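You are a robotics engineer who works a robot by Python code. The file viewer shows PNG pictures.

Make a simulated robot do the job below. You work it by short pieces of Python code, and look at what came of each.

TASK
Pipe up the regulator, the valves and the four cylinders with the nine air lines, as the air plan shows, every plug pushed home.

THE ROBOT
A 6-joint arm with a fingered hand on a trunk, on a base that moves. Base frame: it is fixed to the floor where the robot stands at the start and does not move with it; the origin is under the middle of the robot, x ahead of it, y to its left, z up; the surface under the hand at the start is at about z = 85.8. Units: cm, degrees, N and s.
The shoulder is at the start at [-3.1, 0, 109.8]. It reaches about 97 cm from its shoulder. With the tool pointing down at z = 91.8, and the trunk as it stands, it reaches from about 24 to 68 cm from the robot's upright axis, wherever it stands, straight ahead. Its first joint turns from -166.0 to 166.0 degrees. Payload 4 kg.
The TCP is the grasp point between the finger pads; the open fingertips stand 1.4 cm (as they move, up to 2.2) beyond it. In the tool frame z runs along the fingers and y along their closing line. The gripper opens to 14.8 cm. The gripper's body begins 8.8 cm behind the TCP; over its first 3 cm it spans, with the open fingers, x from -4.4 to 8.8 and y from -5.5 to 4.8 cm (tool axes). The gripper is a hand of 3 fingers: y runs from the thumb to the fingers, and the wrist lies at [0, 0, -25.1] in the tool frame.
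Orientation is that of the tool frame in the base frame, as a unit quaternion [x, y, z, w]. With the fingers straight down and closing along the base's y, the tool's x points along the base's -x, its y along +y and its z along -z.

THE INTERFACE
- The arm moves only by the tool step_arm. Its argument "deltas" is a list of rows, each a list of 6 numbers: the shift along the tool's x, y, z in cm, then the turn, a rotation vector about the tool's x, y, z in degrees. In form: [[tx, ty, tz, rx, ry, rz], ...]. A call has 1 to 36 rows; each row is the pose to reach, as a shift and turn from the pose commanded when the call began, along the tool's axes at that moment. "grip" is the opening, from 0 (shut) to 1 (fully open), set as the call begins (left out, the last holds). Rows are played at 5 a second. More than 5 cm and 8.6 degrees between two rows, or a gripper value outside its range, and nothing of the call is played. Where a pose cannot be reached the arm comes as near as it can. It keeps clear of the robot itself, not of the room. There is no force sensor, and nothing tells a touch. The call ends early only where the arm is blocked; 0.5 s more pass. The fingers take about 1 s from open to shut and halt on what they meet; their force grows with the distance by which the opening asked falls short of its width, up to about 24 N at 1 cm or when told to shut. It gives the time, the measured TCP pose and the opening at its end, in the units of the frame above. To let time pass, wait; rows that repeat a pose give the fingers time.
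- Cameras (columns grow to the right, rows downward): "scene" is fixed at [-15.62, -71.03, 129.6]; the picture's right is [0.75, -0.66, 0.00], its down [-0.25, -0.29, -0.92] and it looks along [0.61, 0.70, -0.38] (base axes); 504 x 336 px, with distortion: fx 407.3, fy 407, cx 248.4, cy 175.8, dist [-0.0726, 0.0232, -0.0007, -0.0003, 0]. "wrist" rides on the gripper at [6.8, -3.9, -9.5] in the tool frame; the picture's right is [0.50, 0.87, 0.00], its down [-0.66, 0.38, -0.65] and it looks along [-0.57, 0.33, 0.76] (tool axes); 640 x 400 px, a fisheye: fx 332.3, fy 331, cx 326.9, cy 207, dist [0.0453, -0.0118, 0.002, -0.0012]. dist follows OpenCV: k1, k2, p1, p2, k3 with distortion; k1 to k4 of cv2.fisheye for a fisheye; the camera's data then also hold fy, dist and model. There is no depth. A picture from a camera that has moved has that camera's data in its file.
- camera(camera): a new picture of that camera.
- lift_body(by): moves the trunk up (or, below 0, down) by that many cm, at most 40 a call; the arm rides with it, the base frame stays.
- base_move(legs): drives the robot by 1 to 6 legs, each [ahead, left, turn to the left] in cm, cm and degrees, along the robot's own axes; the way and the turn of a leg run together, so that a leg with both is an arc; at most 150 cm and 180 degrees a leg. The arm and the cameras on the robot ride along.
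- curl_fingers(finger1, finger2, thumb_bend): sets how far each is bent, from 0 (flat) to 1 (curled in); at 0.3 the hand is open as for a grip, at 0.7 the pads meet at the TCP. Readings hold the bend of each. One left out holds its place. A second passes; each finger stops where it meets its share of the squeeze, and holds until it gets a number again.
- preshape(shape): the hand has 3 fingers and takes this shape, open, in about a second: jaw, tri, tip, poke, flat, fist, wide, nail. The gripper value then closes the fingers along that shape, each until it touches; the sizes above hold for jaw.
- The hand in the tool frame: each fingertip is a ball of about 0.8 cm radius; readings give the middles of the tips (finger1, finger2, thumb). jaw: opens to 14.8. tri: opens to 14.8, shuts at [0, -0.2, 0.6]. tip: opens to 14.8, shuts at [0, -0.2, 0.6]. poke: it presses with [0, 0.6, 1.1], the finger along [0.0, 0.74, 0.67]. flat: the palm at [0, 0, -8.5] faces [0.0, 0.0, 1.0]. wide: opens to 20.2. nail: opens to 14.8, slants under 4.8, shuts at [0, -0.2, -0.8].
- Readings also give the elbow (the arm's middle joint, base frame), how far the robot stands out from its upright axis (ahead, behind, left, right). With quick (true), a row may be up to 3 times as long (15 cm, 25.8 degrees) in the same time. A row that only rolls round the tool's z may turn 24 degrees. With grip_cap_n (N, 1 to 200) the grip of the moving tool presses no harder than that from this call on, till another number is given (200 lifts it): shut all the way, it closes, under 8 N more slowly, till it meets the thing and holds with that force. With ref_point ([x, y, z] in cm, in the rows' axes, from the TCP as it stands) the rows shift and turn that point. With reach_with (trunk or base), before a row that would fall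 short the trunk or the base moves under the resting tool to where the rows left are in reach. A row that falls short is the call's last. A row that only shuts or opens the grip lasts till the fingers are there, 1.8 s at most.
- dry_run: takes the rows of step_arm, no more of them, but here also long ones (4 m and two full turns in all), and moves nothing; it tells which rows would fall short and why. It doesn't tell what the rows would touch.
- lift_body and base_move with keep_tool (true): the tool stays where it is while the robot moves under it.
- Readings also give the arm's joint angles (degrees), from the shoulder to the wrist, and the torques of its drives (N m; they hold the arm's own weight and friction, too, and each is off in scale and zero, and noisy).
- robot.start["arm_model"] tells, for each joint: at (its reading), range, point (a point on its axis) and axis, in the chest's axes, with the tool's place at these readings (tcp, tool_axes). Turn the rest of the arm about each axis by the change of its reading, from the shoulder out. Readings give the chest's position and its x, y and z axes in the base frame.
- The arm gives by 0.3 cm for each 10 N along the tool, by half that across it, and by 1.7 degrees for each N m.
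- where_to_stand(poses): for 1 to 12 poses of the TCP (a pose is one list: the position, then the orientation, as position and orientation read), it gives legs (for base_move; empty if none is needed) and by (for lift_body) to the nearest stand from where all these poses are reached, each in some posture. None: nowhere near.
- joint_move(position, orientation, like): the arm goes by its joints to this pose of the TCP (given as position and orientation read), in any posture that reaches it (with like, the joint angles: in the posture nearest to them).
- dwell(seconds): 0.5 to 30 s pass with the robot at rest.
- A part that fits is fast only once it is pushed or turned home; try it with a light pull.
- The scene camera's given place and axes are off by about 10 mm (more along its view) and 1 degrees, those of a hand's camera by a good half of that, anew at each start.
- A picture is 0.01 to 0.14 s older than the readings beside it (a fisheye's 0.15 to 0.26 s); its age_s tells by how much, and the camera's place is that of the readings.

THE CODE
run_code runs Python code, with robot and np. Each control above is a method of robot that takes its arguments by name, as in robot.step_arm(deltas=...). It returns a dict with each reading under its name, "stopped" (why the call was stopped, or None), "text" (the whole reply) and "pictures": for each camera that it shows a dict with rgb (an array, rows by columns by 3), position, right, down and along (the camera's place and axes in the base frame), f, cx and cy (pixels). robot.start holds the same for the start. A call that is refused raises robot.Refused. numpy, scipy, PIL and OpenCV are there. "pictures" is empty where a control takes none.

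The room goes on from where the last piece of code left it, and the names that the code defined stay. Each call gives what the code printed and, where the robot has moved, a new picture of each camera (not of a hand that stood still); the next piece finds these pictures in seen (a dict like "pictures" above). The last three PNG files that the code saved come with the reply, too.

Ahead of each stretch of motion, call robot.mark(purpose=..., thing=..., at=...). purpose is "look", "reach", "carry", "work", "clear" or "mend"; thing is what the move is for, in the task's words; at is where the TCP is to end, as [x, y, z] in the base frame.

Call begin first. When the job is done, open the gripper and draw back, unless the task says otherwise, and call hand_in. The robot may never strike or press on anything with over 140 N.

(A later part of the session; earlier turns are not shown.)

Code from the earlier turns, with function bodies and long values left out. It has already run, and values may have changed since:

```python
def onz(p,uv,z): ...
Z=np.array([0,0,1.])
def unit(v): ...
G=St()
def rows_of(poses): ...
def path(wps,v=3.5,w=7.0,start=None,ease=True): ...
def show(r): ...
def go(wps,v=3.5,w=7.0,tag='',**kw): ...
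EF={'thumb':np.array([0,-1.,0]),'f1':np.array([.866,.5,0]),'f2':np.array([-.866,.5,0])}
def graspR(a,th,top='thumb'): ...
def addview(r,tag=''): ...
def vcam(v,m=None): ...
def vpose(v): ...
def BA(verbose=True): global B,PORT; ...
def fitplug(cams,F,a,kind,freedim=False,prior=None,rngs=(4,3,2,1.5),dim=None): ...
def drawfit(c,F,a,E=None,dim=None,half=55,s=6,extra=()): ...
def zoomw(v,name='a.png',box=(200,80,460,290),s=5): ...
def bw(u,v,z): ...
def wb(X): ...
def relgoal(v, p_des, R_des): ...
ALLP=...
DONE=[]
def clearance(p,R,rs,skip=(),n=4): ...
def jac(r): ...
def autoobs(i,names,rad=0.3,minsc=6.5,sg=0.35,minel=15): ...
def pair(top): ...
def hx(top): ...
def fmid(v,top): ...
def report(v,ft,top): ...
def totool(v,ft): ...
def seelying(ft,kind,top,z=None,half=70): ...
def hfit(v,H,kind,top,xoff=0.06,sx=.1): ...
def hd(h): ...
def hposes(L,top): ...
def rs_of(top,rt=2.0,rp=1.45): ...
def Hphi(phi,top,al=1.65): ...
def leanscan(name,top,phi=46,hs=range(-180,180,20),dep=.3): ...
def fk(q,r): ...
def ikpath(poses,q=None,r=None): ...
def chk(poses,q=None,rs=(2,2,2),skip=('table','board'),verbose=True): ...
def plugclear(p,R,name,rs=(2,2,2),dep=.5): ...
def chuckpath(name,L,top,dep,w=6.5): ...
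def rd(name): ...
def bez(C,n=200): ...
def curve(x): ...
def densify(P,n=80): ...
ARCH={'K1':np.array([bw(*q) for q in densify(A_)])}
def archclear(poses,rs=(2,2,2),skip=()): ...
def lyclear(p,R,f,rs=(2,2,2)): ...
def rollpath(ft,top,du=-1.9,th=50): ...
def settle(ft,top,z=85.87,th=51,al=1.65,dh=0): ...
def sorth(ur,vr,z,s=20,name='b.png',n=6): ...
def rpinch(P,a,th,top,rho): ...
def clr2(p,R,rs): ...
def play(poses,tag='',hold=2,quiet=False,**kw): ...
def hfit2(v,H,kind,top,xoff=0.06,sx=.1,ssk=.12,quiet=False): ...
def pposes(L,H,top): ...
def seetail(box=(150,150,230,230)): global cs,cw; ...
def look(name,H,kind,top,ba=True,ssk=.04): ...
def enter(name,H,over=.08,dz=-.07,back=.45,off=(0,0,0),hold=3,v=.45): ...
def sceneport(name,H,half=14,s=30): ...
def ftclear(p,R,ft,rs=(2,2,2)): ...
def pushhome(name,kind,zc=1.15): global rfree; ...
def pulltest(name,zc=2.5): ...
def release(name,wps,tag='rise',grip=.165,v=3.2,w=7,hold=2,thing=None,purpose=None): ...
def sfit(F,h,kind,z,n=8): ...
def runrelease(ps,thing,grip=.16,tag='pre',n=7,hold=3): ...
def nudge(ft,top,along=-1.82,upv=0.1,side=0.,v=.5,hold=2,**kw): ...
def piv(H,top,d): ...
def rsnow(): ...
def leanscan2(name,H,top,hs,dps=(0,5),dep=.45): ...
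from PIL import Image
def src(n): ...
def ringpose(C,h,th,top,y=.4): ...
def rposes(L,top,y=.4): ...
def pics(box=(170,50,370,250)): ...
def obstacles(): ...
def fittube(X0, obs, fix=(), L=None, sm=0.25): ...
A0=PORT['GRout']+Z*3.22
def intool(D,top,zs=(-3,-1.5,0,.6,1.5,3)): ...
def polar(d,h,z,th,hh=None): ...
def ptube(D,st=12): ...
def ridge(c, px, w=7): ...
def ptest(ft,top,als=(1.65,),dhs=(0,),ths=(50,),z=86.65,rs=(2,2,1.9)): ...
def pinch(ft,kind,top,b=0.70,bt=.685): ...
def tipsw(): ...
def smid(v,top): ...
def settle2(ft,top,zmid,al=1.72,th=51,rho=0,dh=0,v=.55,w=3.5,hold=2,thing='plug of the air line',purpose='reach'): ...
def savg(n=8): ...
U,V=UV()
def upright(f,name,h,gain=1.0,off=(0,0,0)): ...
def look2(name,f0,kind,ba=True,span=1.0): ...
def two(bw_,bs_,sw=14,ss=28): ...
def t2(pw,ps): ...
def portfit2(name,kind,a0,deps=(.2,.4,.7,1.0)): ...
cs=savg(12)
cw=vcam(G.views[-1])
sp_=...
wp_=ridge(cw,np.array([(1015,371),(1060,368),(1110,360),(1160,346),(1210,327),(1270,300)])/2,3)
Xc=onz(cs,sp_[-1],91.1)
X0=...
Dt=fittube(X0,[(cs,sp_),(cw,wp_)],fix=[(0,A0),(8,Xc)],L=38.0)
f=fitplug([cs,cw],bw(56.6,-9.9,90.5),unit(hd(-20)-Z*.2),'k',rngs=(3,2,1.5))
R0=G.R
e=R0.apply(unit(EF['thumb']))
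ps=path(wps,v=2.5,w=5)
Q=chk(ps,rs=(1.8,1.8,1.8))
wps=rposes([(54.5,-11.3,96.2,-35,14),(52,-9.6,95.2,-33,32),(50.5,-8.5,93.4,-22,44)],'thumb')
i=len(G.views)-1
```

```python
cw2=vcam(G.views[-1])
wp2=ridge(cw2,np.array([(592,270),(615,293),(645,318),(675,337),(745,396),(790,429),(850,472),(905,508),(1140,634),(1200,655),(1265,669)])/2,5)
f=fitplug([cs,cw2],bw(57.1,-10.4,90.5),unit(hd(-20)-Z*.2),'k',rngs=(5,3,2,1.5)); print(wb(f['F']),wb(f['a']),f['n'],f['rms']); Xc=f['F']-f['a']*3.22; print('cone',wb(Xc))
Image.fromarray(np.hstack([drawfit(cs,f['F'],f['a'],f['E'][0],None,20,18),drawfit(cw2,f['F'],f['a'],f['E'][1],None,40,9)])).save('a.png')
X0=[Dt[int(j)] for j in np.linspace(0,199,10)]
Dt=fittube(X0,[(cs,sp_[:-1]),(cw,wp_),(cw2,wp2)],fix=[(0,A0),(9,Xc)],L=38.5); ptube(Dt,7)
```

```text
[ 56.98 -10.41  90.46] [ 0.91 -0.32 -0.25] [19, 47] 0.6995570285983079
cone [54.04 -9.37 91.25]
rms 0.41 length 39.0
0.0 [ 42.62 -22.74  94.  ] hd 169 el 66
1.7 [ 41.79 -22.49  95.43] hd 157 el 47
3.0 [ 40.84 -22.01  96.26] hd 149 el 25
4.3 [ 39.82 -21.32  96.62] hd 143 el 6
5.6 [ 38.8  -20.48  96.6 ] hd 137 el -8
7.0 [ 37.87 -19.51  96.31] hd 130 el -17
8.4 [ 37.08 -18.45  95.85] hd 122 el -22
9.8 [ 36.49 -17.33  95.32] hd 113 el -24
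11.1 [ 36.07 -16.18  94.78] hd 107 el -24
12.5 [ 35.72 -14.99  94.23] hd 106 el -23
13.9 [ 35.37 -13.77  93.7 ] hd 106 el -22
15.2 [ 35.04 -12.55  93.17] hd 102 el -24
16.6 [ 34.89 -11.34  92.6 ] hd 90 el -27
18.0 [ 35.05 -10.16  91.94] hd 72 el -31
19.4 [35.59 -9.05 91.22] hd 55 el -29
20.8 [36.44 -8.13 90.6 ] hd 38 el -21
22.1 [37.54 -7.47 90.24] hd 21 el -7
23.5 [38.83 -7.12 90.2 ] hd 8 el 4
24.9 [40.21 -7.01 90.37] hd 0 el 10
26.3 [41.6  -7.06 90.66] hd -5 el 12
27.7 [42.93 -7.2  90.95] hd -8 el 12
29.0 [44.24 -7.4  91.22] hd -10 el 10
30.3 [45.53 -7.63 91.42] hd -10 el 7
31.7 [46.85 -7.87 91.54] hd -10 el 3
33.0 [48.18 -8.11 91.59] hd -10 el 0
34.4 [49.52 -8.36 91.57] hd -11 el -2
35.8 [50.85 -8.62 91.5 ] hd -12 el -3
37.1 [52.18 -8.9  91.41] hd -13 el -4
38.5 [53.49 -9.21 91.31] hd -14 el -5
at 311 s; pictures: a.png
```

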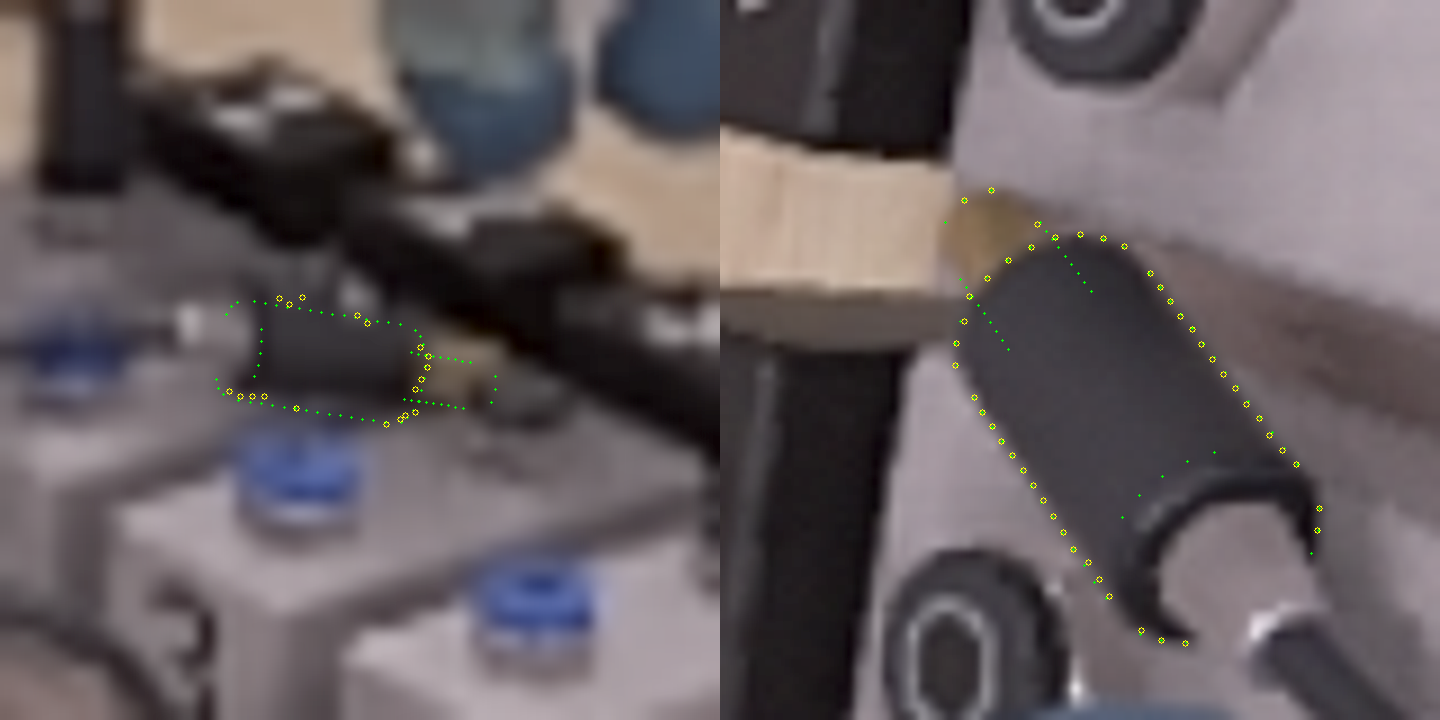

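```python
def onT(D,u): 
    B=np.array([wb(x) for x in D[140:]]); return D[140+np.abs(B[:,0]-u).argmin()]
Pt=onT(Dt,51.0); R=graspR(hd(-19),46,'thumb'); p=Pt-Z*.05-R.apply(-unit(EF['thumb'])*.577+Z*.62)
print(wb(Pt),clearance(p,R,(1.75,1.75,1.75)),archclear([(p,R)]),np.round(ikpath(path([(p,R)]))[-1]))
pg,Rg=relgoal(G.views[-1],p,R); print(wb(pg-G.p))
robot.mark(purpose='mend',thing='tube of the black line at valve 3',at=pg.tolist())
r=go([(pg,Rg)],v=.8,w=3,tag='settle',hold=2); tipsw(); zoomw(G.views[-1],'a.png',(230,70,470,270),5)
r=robot.curl_fingers(finger1=.70,finger2=.70); G.r=r; show(r); v=addview(r,'pinch'); print('r',rsnow()); zoomw(G.views[-1],'b.png',(230,70,470,270),5)
```

```text
[51.04 -8.66 91.49] [(0.62, 'f2.2', 'V2'), (0.7, 'f2.2', 'c_v2b'), (1.01, 'f2.2', 'V1'), (1.34, 'f1.2', 'V3')] [(3.3, 'palm', 'K1', 0)] [  13.   20.    0.  131. -158.   26.   -8.    0.]
[ 1.16 -0.47 -1.25]
t 312.1 pos [48.86, -17.01, 92.33] err [0.01 0.04 0.02] rot err [ 0.36  0.18 -0.09] gap 1.99 stopped None
  tips [[1.48, 0.94, 0.61], [-1.44, 1.01, 0.59], [-0.01, -1.74, 0.67]] bend [0.65, 0.65, 0.64] 
  q [13.4, 20.3, 0.0, 130.5, -158.1, 25.7, -7.4] tau [0.62, -16.39, -0.25, -3.92, -0.11, 0.69, 0.05]
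tips [[50.36, -9.98, 91.21], [51.26, -7.2, 91.19], [52.65, -9.2, 93.11]]
t 313.0 pos [48.85, -17.01, 92.32] err [-0.    0.04  0.01] rot err [ 0.36  0.18 -0.09] gap 0.88 stopped None
  tips [[0.95, 0.38, 0.68], [-0.96, 0.41, 0.7], [-0.01, -1.74, 0.67]] bend [0.69, 0.69, 0.64] 
  q [13.4, 20.3, 0.0, 130.5, -158.0, 25.7, -7.5] tau [0.5, -15.85, -0.09, -4.26, -0.09, 0.7, 0.02]
r [1.02 1.04 1.74]
at 313 s; pictures: scene, wrist, a.png, b.png
```

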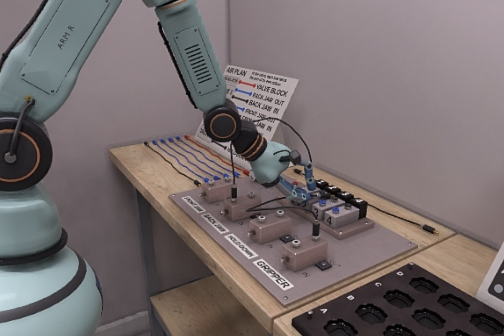

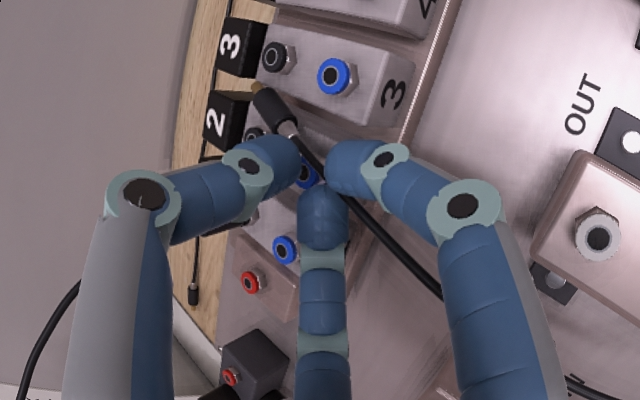

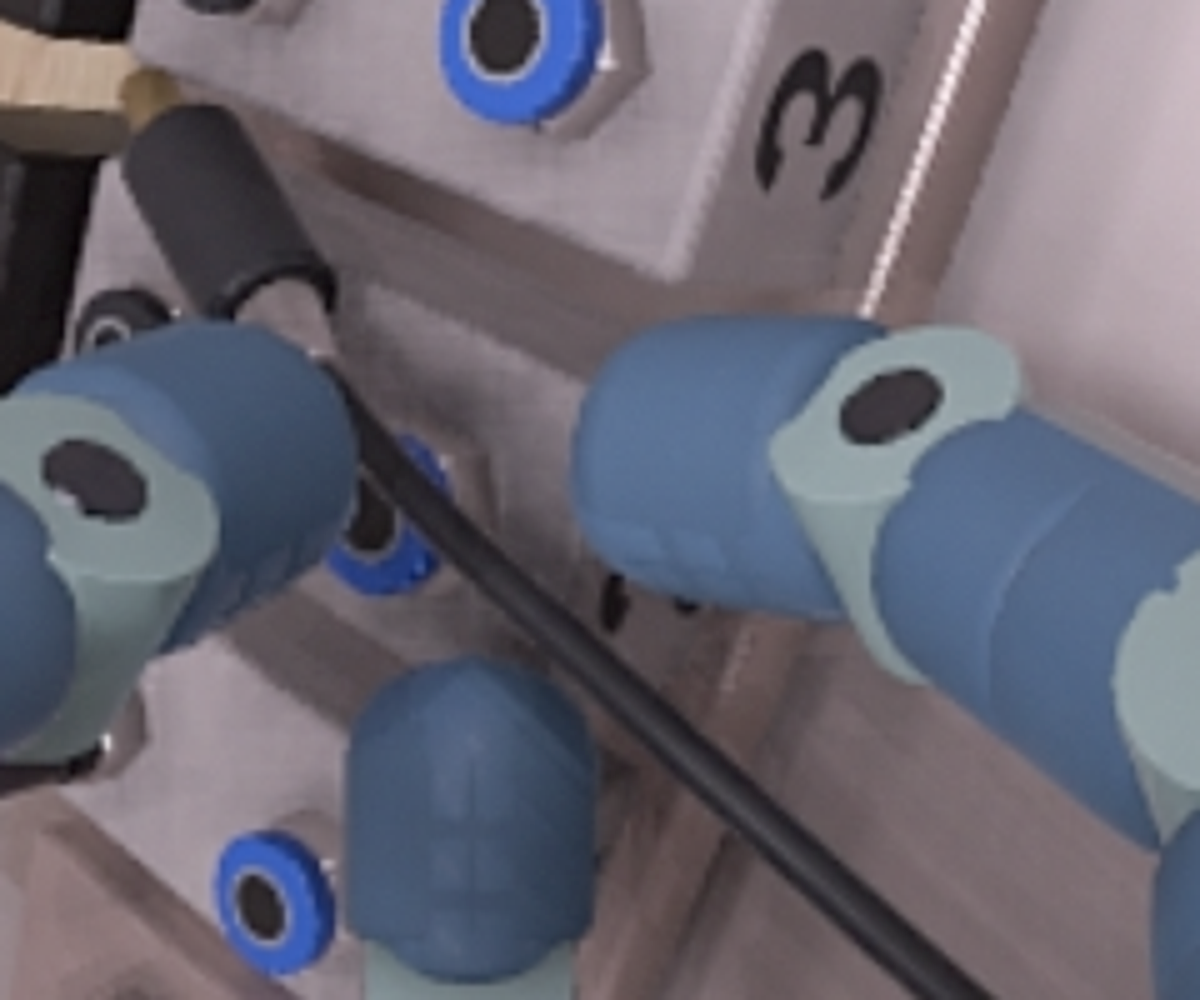

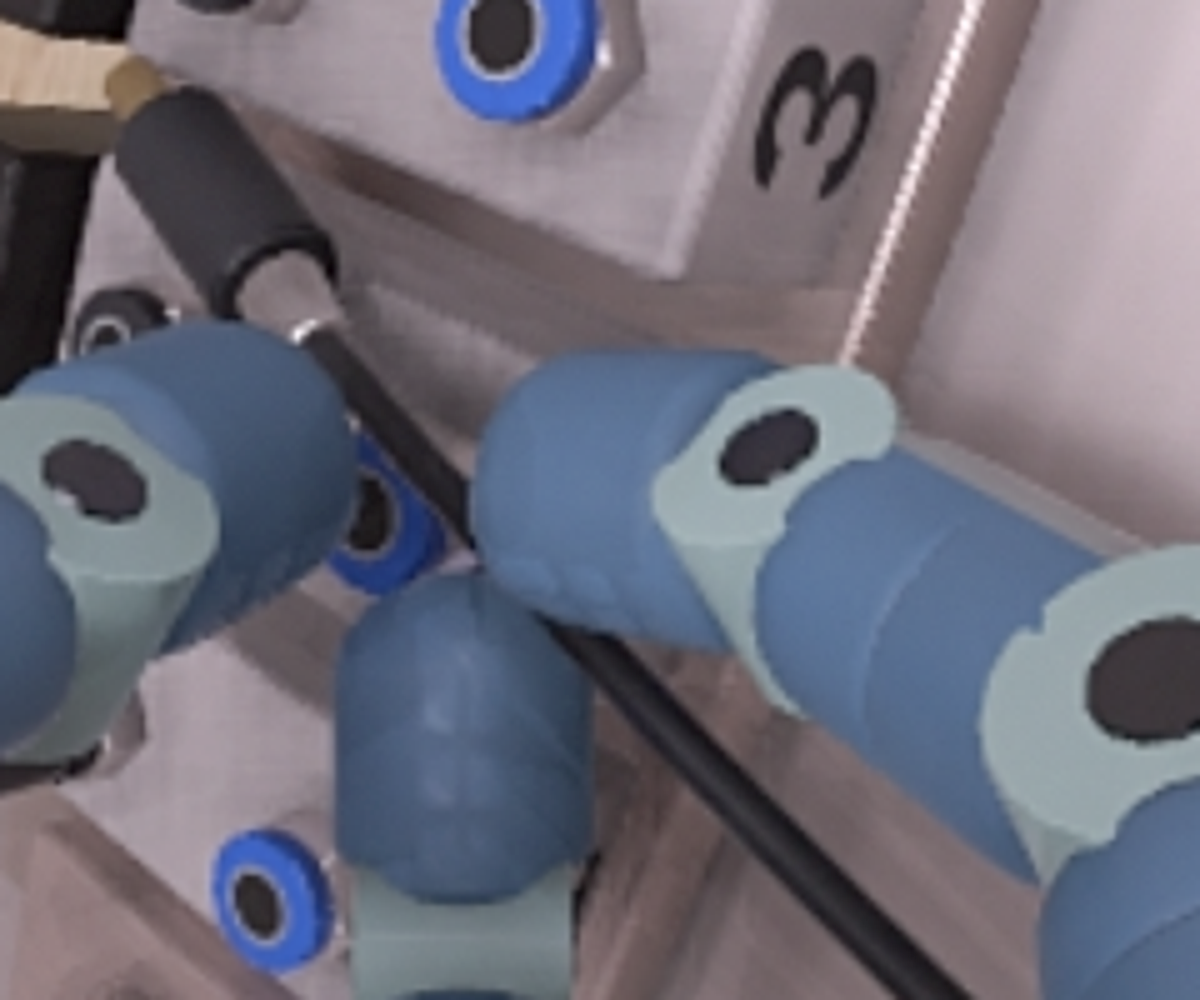

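```python
p,R=vpose(G.views[-1]); d=bw(-3.2,-.3,.1)
print(clearance(p+d,R,rsnow()),archclear([(p+d,R)]),np.round(ikpath(path([(G.p+d,G.R)]))[-1]))
robot.mark(purpose='mend',thing='draw the black plug to the edge of the valves',at=(G.p+d).tolist())
r=go([(G.p+d,G.R)],v=.8,tag='drag',hold=2); tipsw()
i=len(G.views)-1; t=autoobs(i,[k for k in ALLP if k not in DONE],.25,minel=12); BA(False)
cs=savg(); cw2=vcam(G.views[-1])
f=fitplug([cs,cw2],f['F']+d,f['a'],'k',rngs=(7,5,3,2,1.5)); print(wb(f['F']),wb(f['a']),f['n'],f['rms']); Xc=f['F']-f['a']*3.22; print('cone',wb(Xc))
Image.fromarray(np.hstack([drawfit(cs,f['F'],f['a'],f['E'][0],None,20,18),drawfit(cw2,f['F'],f['a'],f['E'][1],None,60,6)])).save('a.png'); pics()
```

```text
[(0.96, 'f1.1', 'c_HDout'), (1.63, 'f1.1', 'HD'), (3.09, 'f2.2', 'V2'), (3.15, 'f2.0', 'BJ')] [(2.6, 'palm', 'K1', 0)] [  14.   18.    0.  136. -162.   29.   -4.    0.]
t 314.8 pos [45.8, -16.72, 92.31] err [ 0.15  0.09 -0.1 ] rot err [ 0.36  0.18 -0.09] gap 0.87 stopped None
  tips [[0.95, 0.38, 0.68], [-0.96, 0.41, 0.7], [-0.01, -1.74, 0.67]] bend [0.69, 0.69, 0.64] 
  q [14.2, 17.7, 0.0, 136.3, -161.6, 28.5, -4.3] tau [0.84, -14.95, -0.28, -3.79, -0.14, 0.73, 0.06]
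tips [[47.89, -9.81, 91.55], [48.5, -8.0, 91.52], [49.58, -9.39, 93.08]]
[ 54.15 -10.45  90.35] [ 0.95 -0.25 -0.21] [19, 43] 0.6802653132069213
cone [51.1  -9.66 91.03]
at 315 s; pictures: scene, wrist, a.png, w.png, s.png
```

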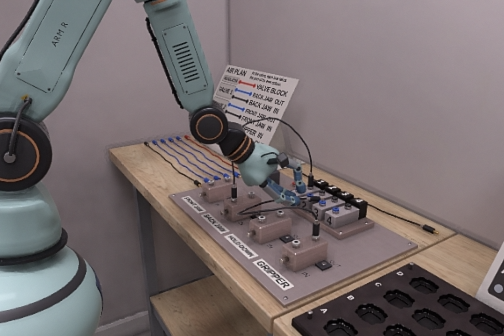

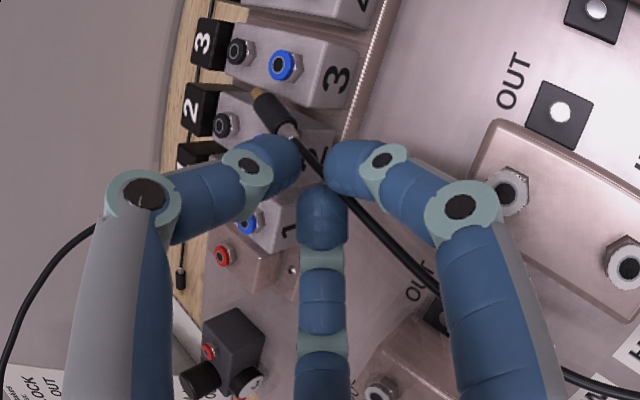

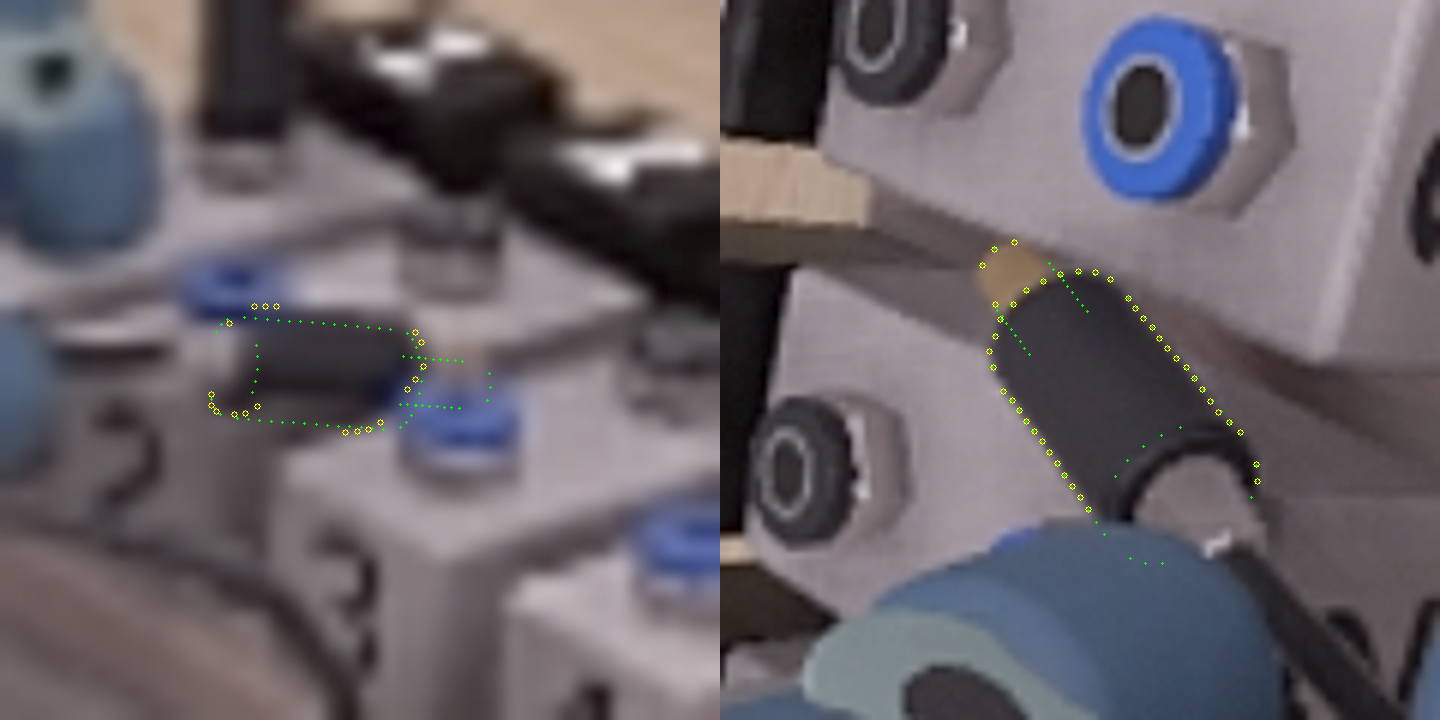

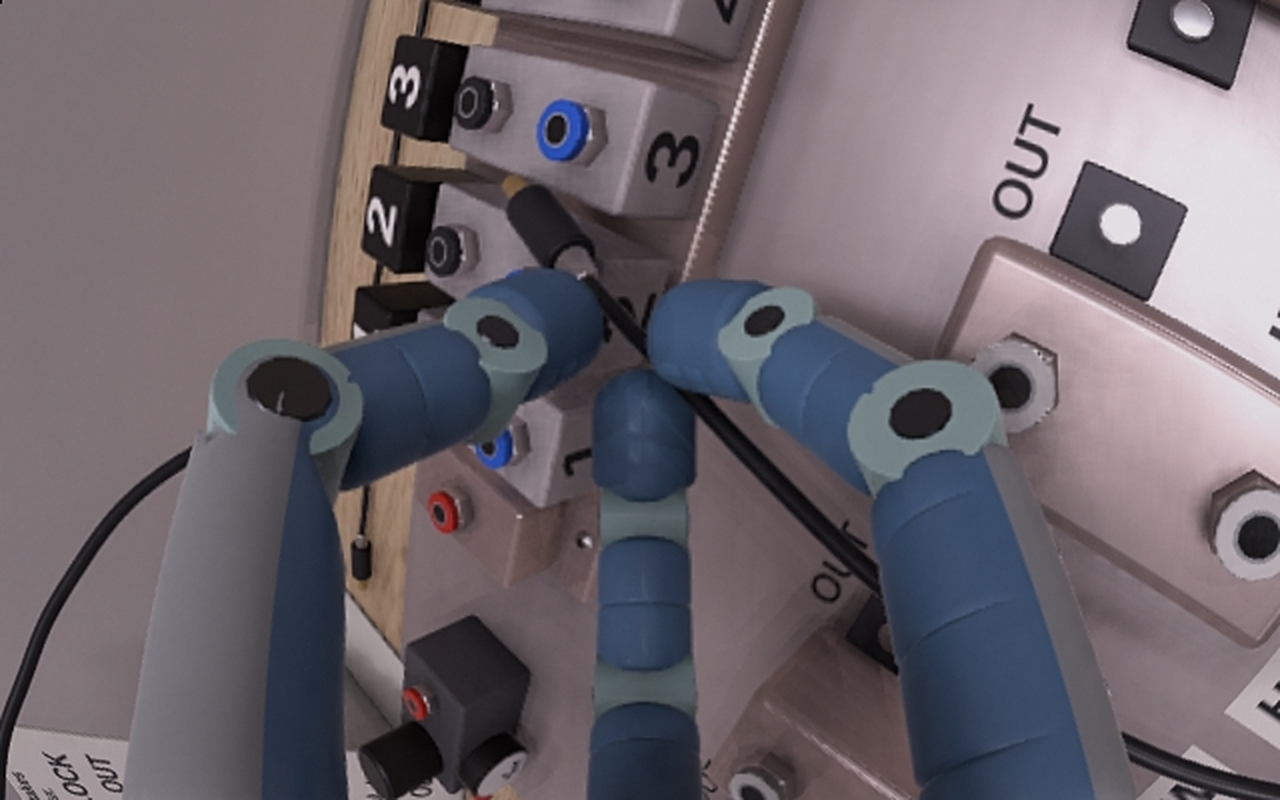

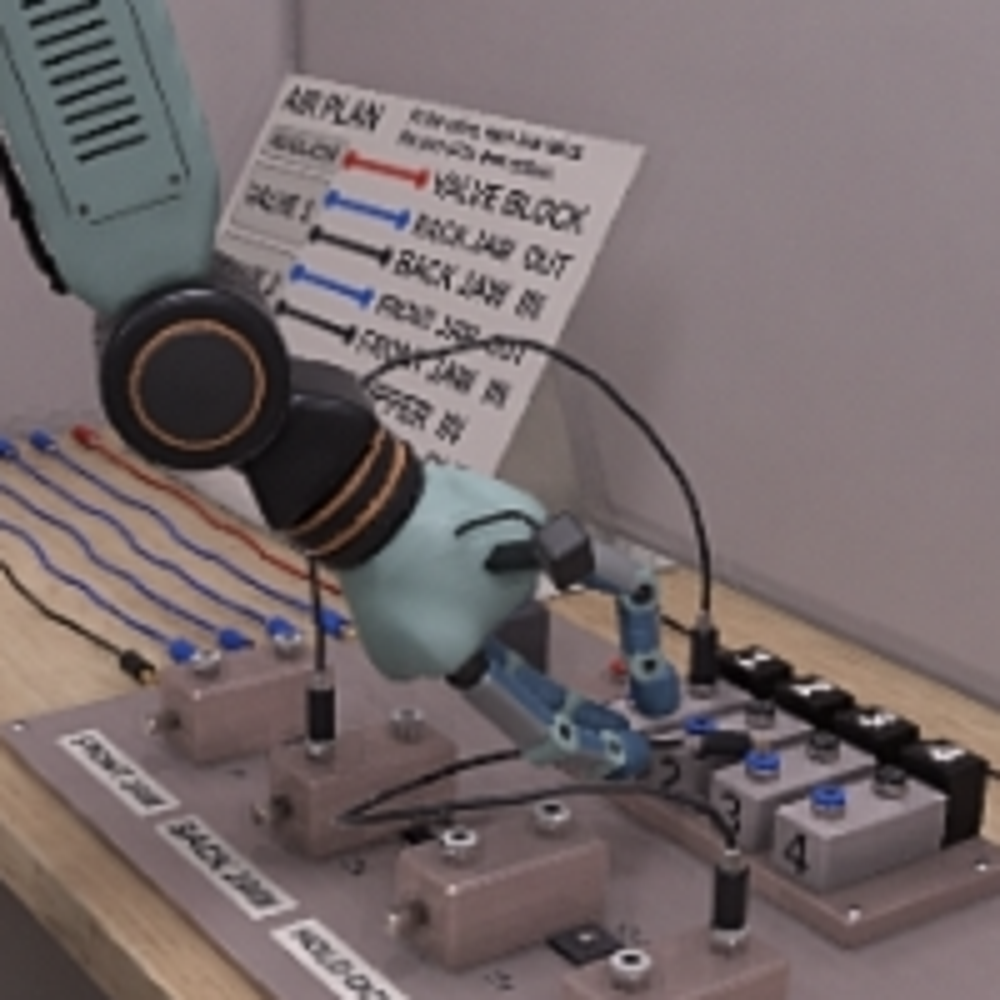

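```python
d=bw(-.75,-.1,0)
r=go([(G.p+d,G.R)],v=.8,tag='drag',hold=1,quiet=True)
r=robot.curl_fingers(finger1=.652,finger2=.652); G.r=r; v=addview(r,'open'); print('r',rsnow()); tipsw()
i=len(G.views)-1; t=autoobs(i,[k for k in ALLP if k not in DONE],.25,minel=12); BA(False)
def seeplug(f,kind='k',d=np.zeros(3),rngs=(7,5,3,2,1.5)):
    global cs,cw2
    cs=savg(); cw2=vcam(G.views[-1])
    f=fitplug([cs,cw2],f['F']+d,f['a'],kind,rngs=rngs); print('F',wb(f['F']),'a',wb(f['a']),f['n'],'%.2f'%f['rms'],'cone',wb(f['F']-f['a']*3.22))
    Image.fromarray(np.hstack([drawfit(cs,f['F'],f['a'],f['E'][0],None,20,18),drawfit(cw2,f['F'],f['a'],f['E'][1],None,60,6)])).save('a.png'); return f
f=seeplug(f,d=d*.8); pics()
```

```text
r [1.74 1.76 1.74]
tips [[46.44, -10.45, 91.32], [47.43, -7.62, 91.24], [48.73, -9.64, 93.12]]
F [ 53.27 -10.53  90.44] a [ 0.76  0.15 -0.63] [4, 9] 0.39 cone [ 50.82 -11.01  92.47]
at 317 s; pictures: scene, wrist, a.png, w.png, s.png
```

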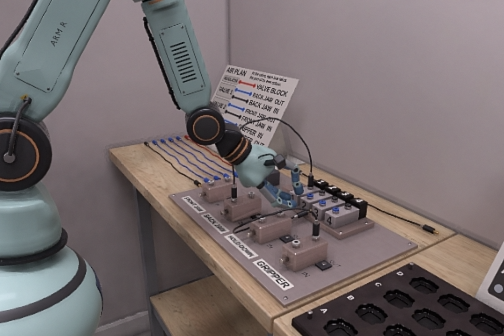

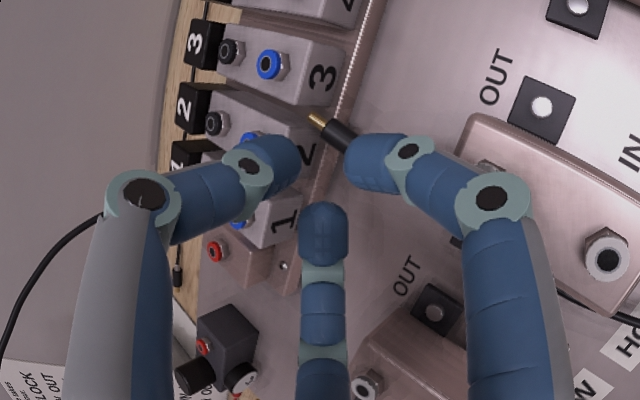

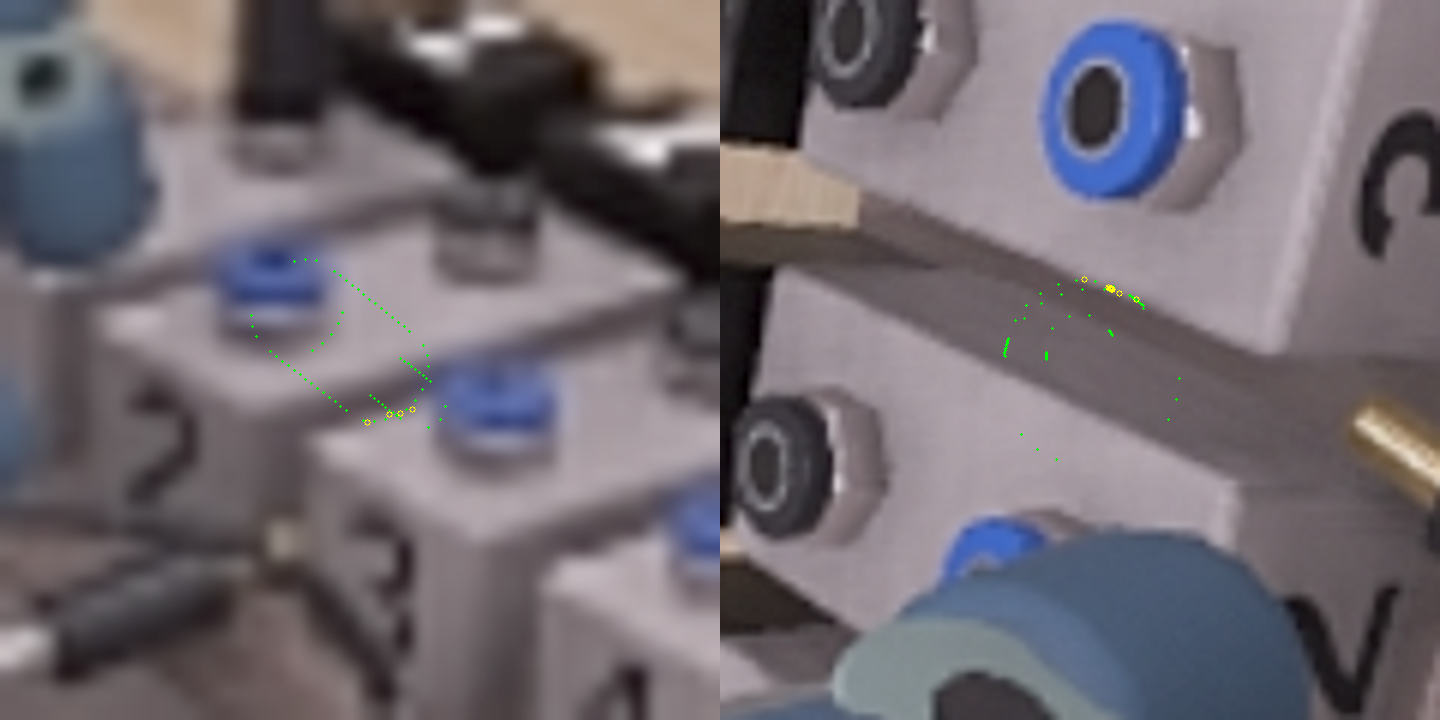

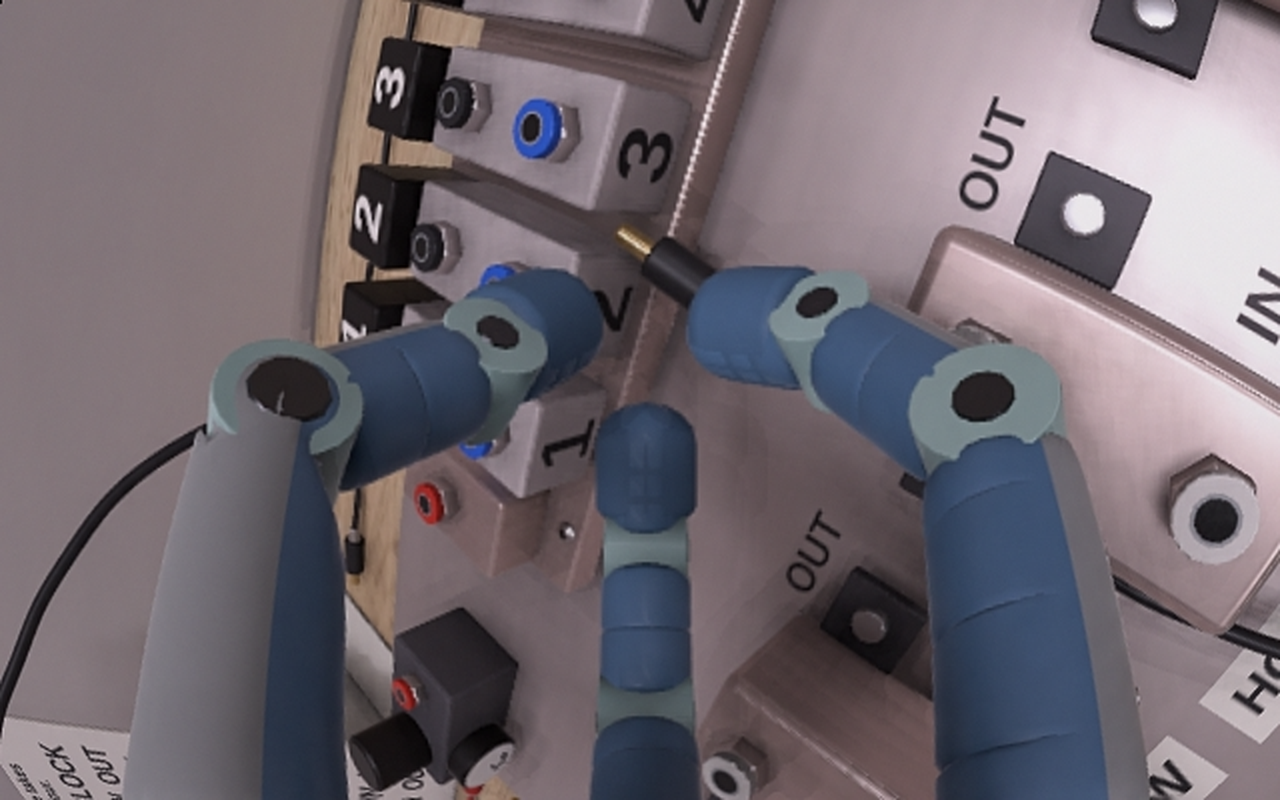

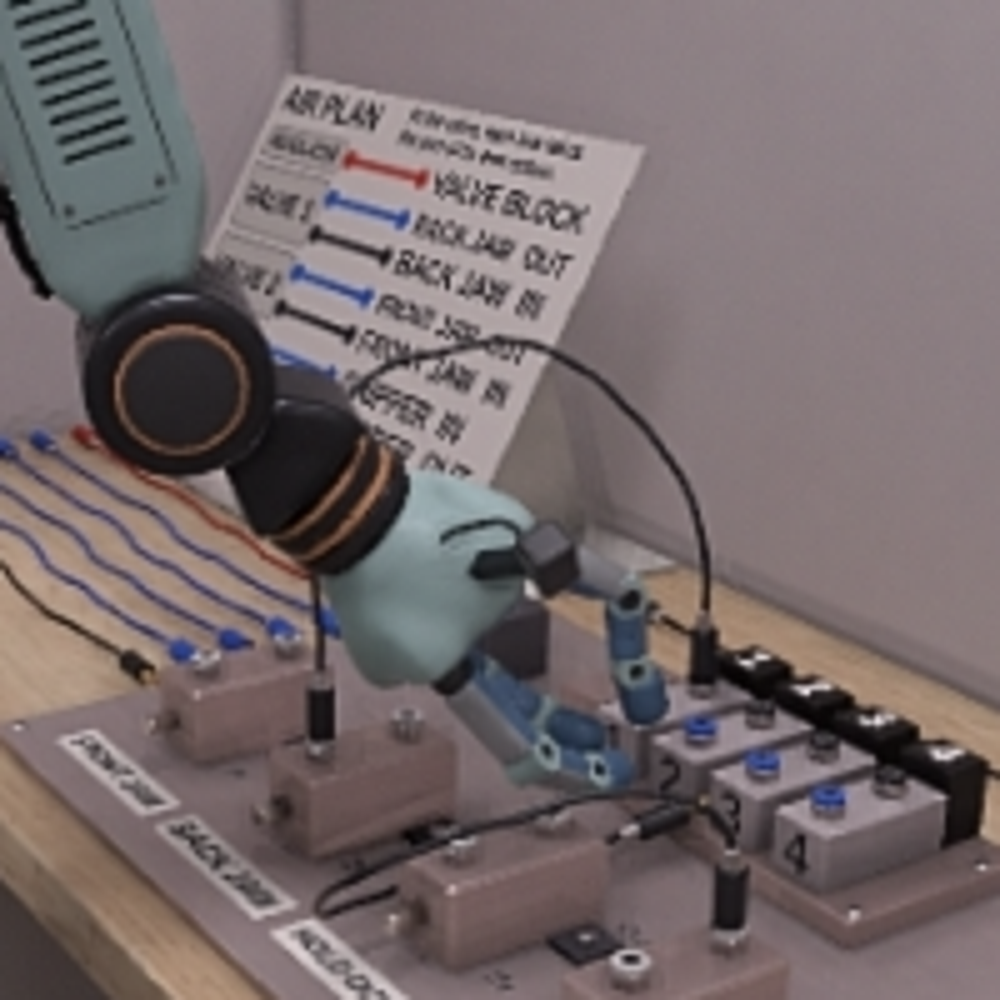

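```python
cs=savg(12); cw2=vcam(G.views[-1])
two((295,100,375,160),(283,198,323,228),9,18)
```

```text
at 317 s; pictures: a.png
```

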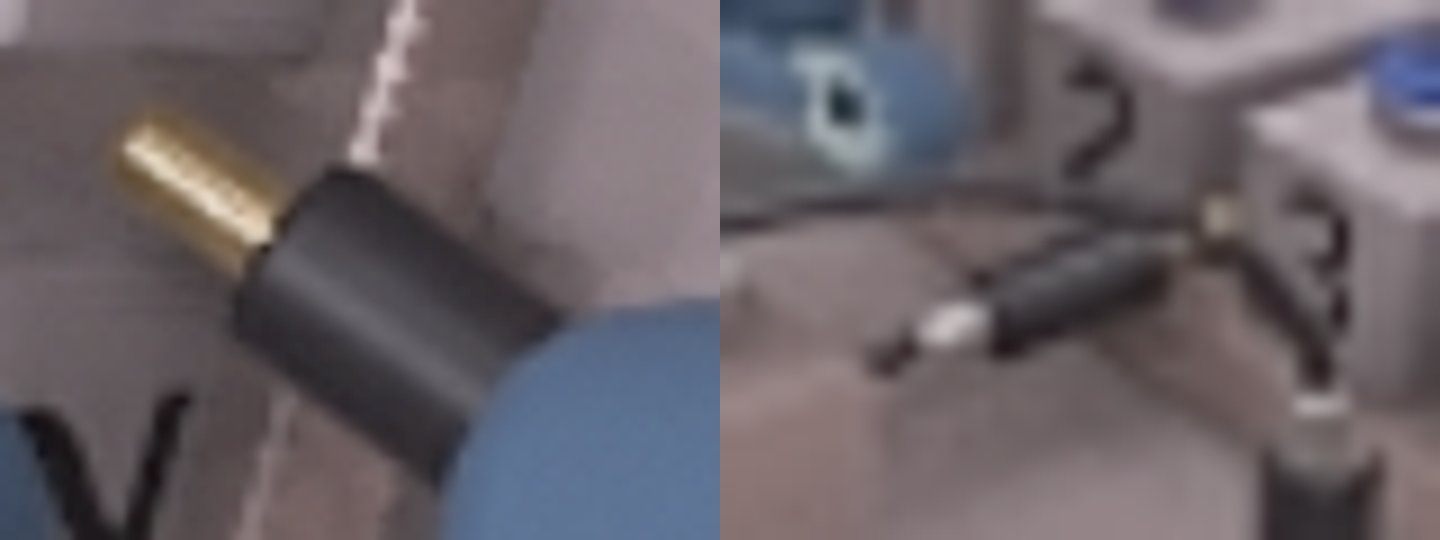

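```python
T=t2((135,140),(1230,210)); F_=t2((300,240),(1165,243))
f=seeplug(dict(F=F_,a=unit(T-F_)),rngs=(4,3,2,1.5))
for o in obstacles(): print(o[0],np.round(o[1],1),np.round(o[2],1))
im=np.array(Image.fromarray(cs['rgb']).crop((215,180,335,250)).resize((120*12,70*12),Image.BICUBIC)); im=(255*(im/255.)**.7).astype(np.uint8); Image.fromarray(im).save('b.png')
```

```text
pt [ 51.94 -10.53  88.52] miss 0.15
pt [ 50.96 -10.35  88.21] miss 0.32
F [ 50.94 -10.13  87.92] a [ 0.97 -0.2   0.16] [27, 41] 0.76 cone [47.83 -9.49 87.41]
FJ [36.4  9.  85. ] [43.9 12.8 89.7]
FJfoot [40.6  6.3 85. ] [43.2 15.5 86.3]
FJrod [34.6 10.4 87.3] [36.5 11.3 88.2]
BJ [36.4 -2.2 85. ] [43.9  1.6 89.7]
BJfoot [40.6 -4.9 85. ] [43.2  4.3 86.3]
BJrod [34.6 -0.8 87.3] [36.5  0.1 88.2]
HD [ 36.4 -13.4  85. ] [43.9 -9.6 89.7]
HDfoot [ 40.6 -16.1  85. ] [43.2 -6.9 86.3]
HDrod [ 34.6 -12.   87.3] [ 36.5 -11.1  88.2]
GR [ 36.4 -24.7  85. ] [ 43.9 -20.9  89.7]
GRfoot [ 40.6 -27.4  85. ] [ 43.2 -18.2  86.3]
GRrod [ 34.6 -23.2  87.3] [ 36.5 -22.3  88.2]
V1 [51.7 -5.7 85. ] [58.9 -2.6 89.8]
sol1 [58.7 -5.6 85. ] [61.3 -2.7 90.9]
V2 [51.7 -9.9 85. ] [58.9 -6.8 89.8]
sol2 [58.7 -9.8 85. ] [61.3 -6.9 90.9]
V3 [ 51.7 -14.1  85. ] [ 58.9 -11.   89.8]
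sol3 [ 58.7 -14.   85. ] [ 61.3 -11.1  90.9]
V4 [ 51.7 -18.3  85. ] [ 58.9 -15.2  89.8]
sol4 [ 58.7 -18.2  85. ] [ 61.3 -15.3  90.9]
VB [52.8 -1.4 85. ] [58.6  1.8 89.2]
base [ 50.9 -20.2  85. ] [61.5  1.9 87.1]
REG [53.3  8.9 85. ] [57.6 16.5 89.7]
knob [54 13 89] [57 16 94]
gauge [51.8 12.  86.3] [53.4 15.6 89.7]
wall [  73. -200.    0.] [200 200 300]
c_FJin [37.4 10.3 89.8] [38.6 11.5 90.8]
c_FJout [42.  10.3 89.8] [43.2 11.5 90.8]
c_BJin [37.4 -0.9 89.8] [38.6  0.3 90.8]
P_BJin [37.5 -0.9 90.8] [38.6  0.2 93.1]
P_BJin [37.7 -0.7 90.8] [38.4  0.  94. ]
c_BJout [42.  -0.9 89.8] [43.2  0.3 90.8]
c_HDin [ 37.4 -12.1  89.8] [ 38.6 -10.9  90.8]
c_HDout [ 42.  -12.1  89.8] [ 43.2 -10.9  90.8]
c_GRin [ 37.4 -23.4  89.8] [ 38.6 -22.2  90.8]
c_GRout [ 42.  -23.4  89.8] [ 43.2 -22.2  90.8]
P_GRout [ 42.1 -23.3  90.8] [ 43.2 -22.2  93.1]
P_GRout [ 42.3 -23.1  90.8] [ 43.  -22.4  94. ]
c_v1b [52.7 -4.7 89.9] [53.9 -3.5 90.9]
c_v1k [56.3 -4.7 89.9] [57.5 -3.5 90.9]
P_v1k [56.4 -4.7 90.9] [57.5 -3.6 93.2]
P_v1k [56.6 -4.5 90.9] [57.3 -3.8 94.1]
c_v2b [52.7 -8.9 89.9] [53.9 -7.7 90.9]
c_v2k [56.3 -8.9 89.9] [57.5 -7.7 90.9]
c_v3b [ 52.7 -13.1  89.9] [ 53.9 -11.9  90.9]
c_v3k [ 56.3 -13.1  89.9] [ 57.5 -11.9  90.9]
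c_v4b [ 52.7 -17.3  89.9] [ 53.9 -16.1  90.9]
c_v4k [ 56.3 -17.3  89.9] [ 57.5 -16.1  90.9]
c_reg [55.1 10.2 89.7] [56.3 11.4 90.7]
c_vb [55.1 -0.4 89.3] [56.3  0.8 90.3]
table [ 26.6 -32.   80. ] [73. 66. 85.]
board [ 29.7 -30.3  84. ] [63.3 19.2 85.8]
sign [57. 20. 85.] [69.  63.  88.1]
sign [58.2 20.  85. ] [69.  63.  91.2]
sign [59.4 20.  85. ] [69.  63.  94.3]
sign [60.6 20.  85. ] [69.  63.  97.4]
sign [61.8 20.  85. ] [ 69.   63.  100.5]
sign [63. 20. 85.] [ 69.   63.  103.6]
sign [64.2 20.  85. ] [ 69.   63.  106.7]
sign [65.4 20.  85. ] [ 69.   63.  109.8]
at 317 s; pictures: a.png, b.png
```

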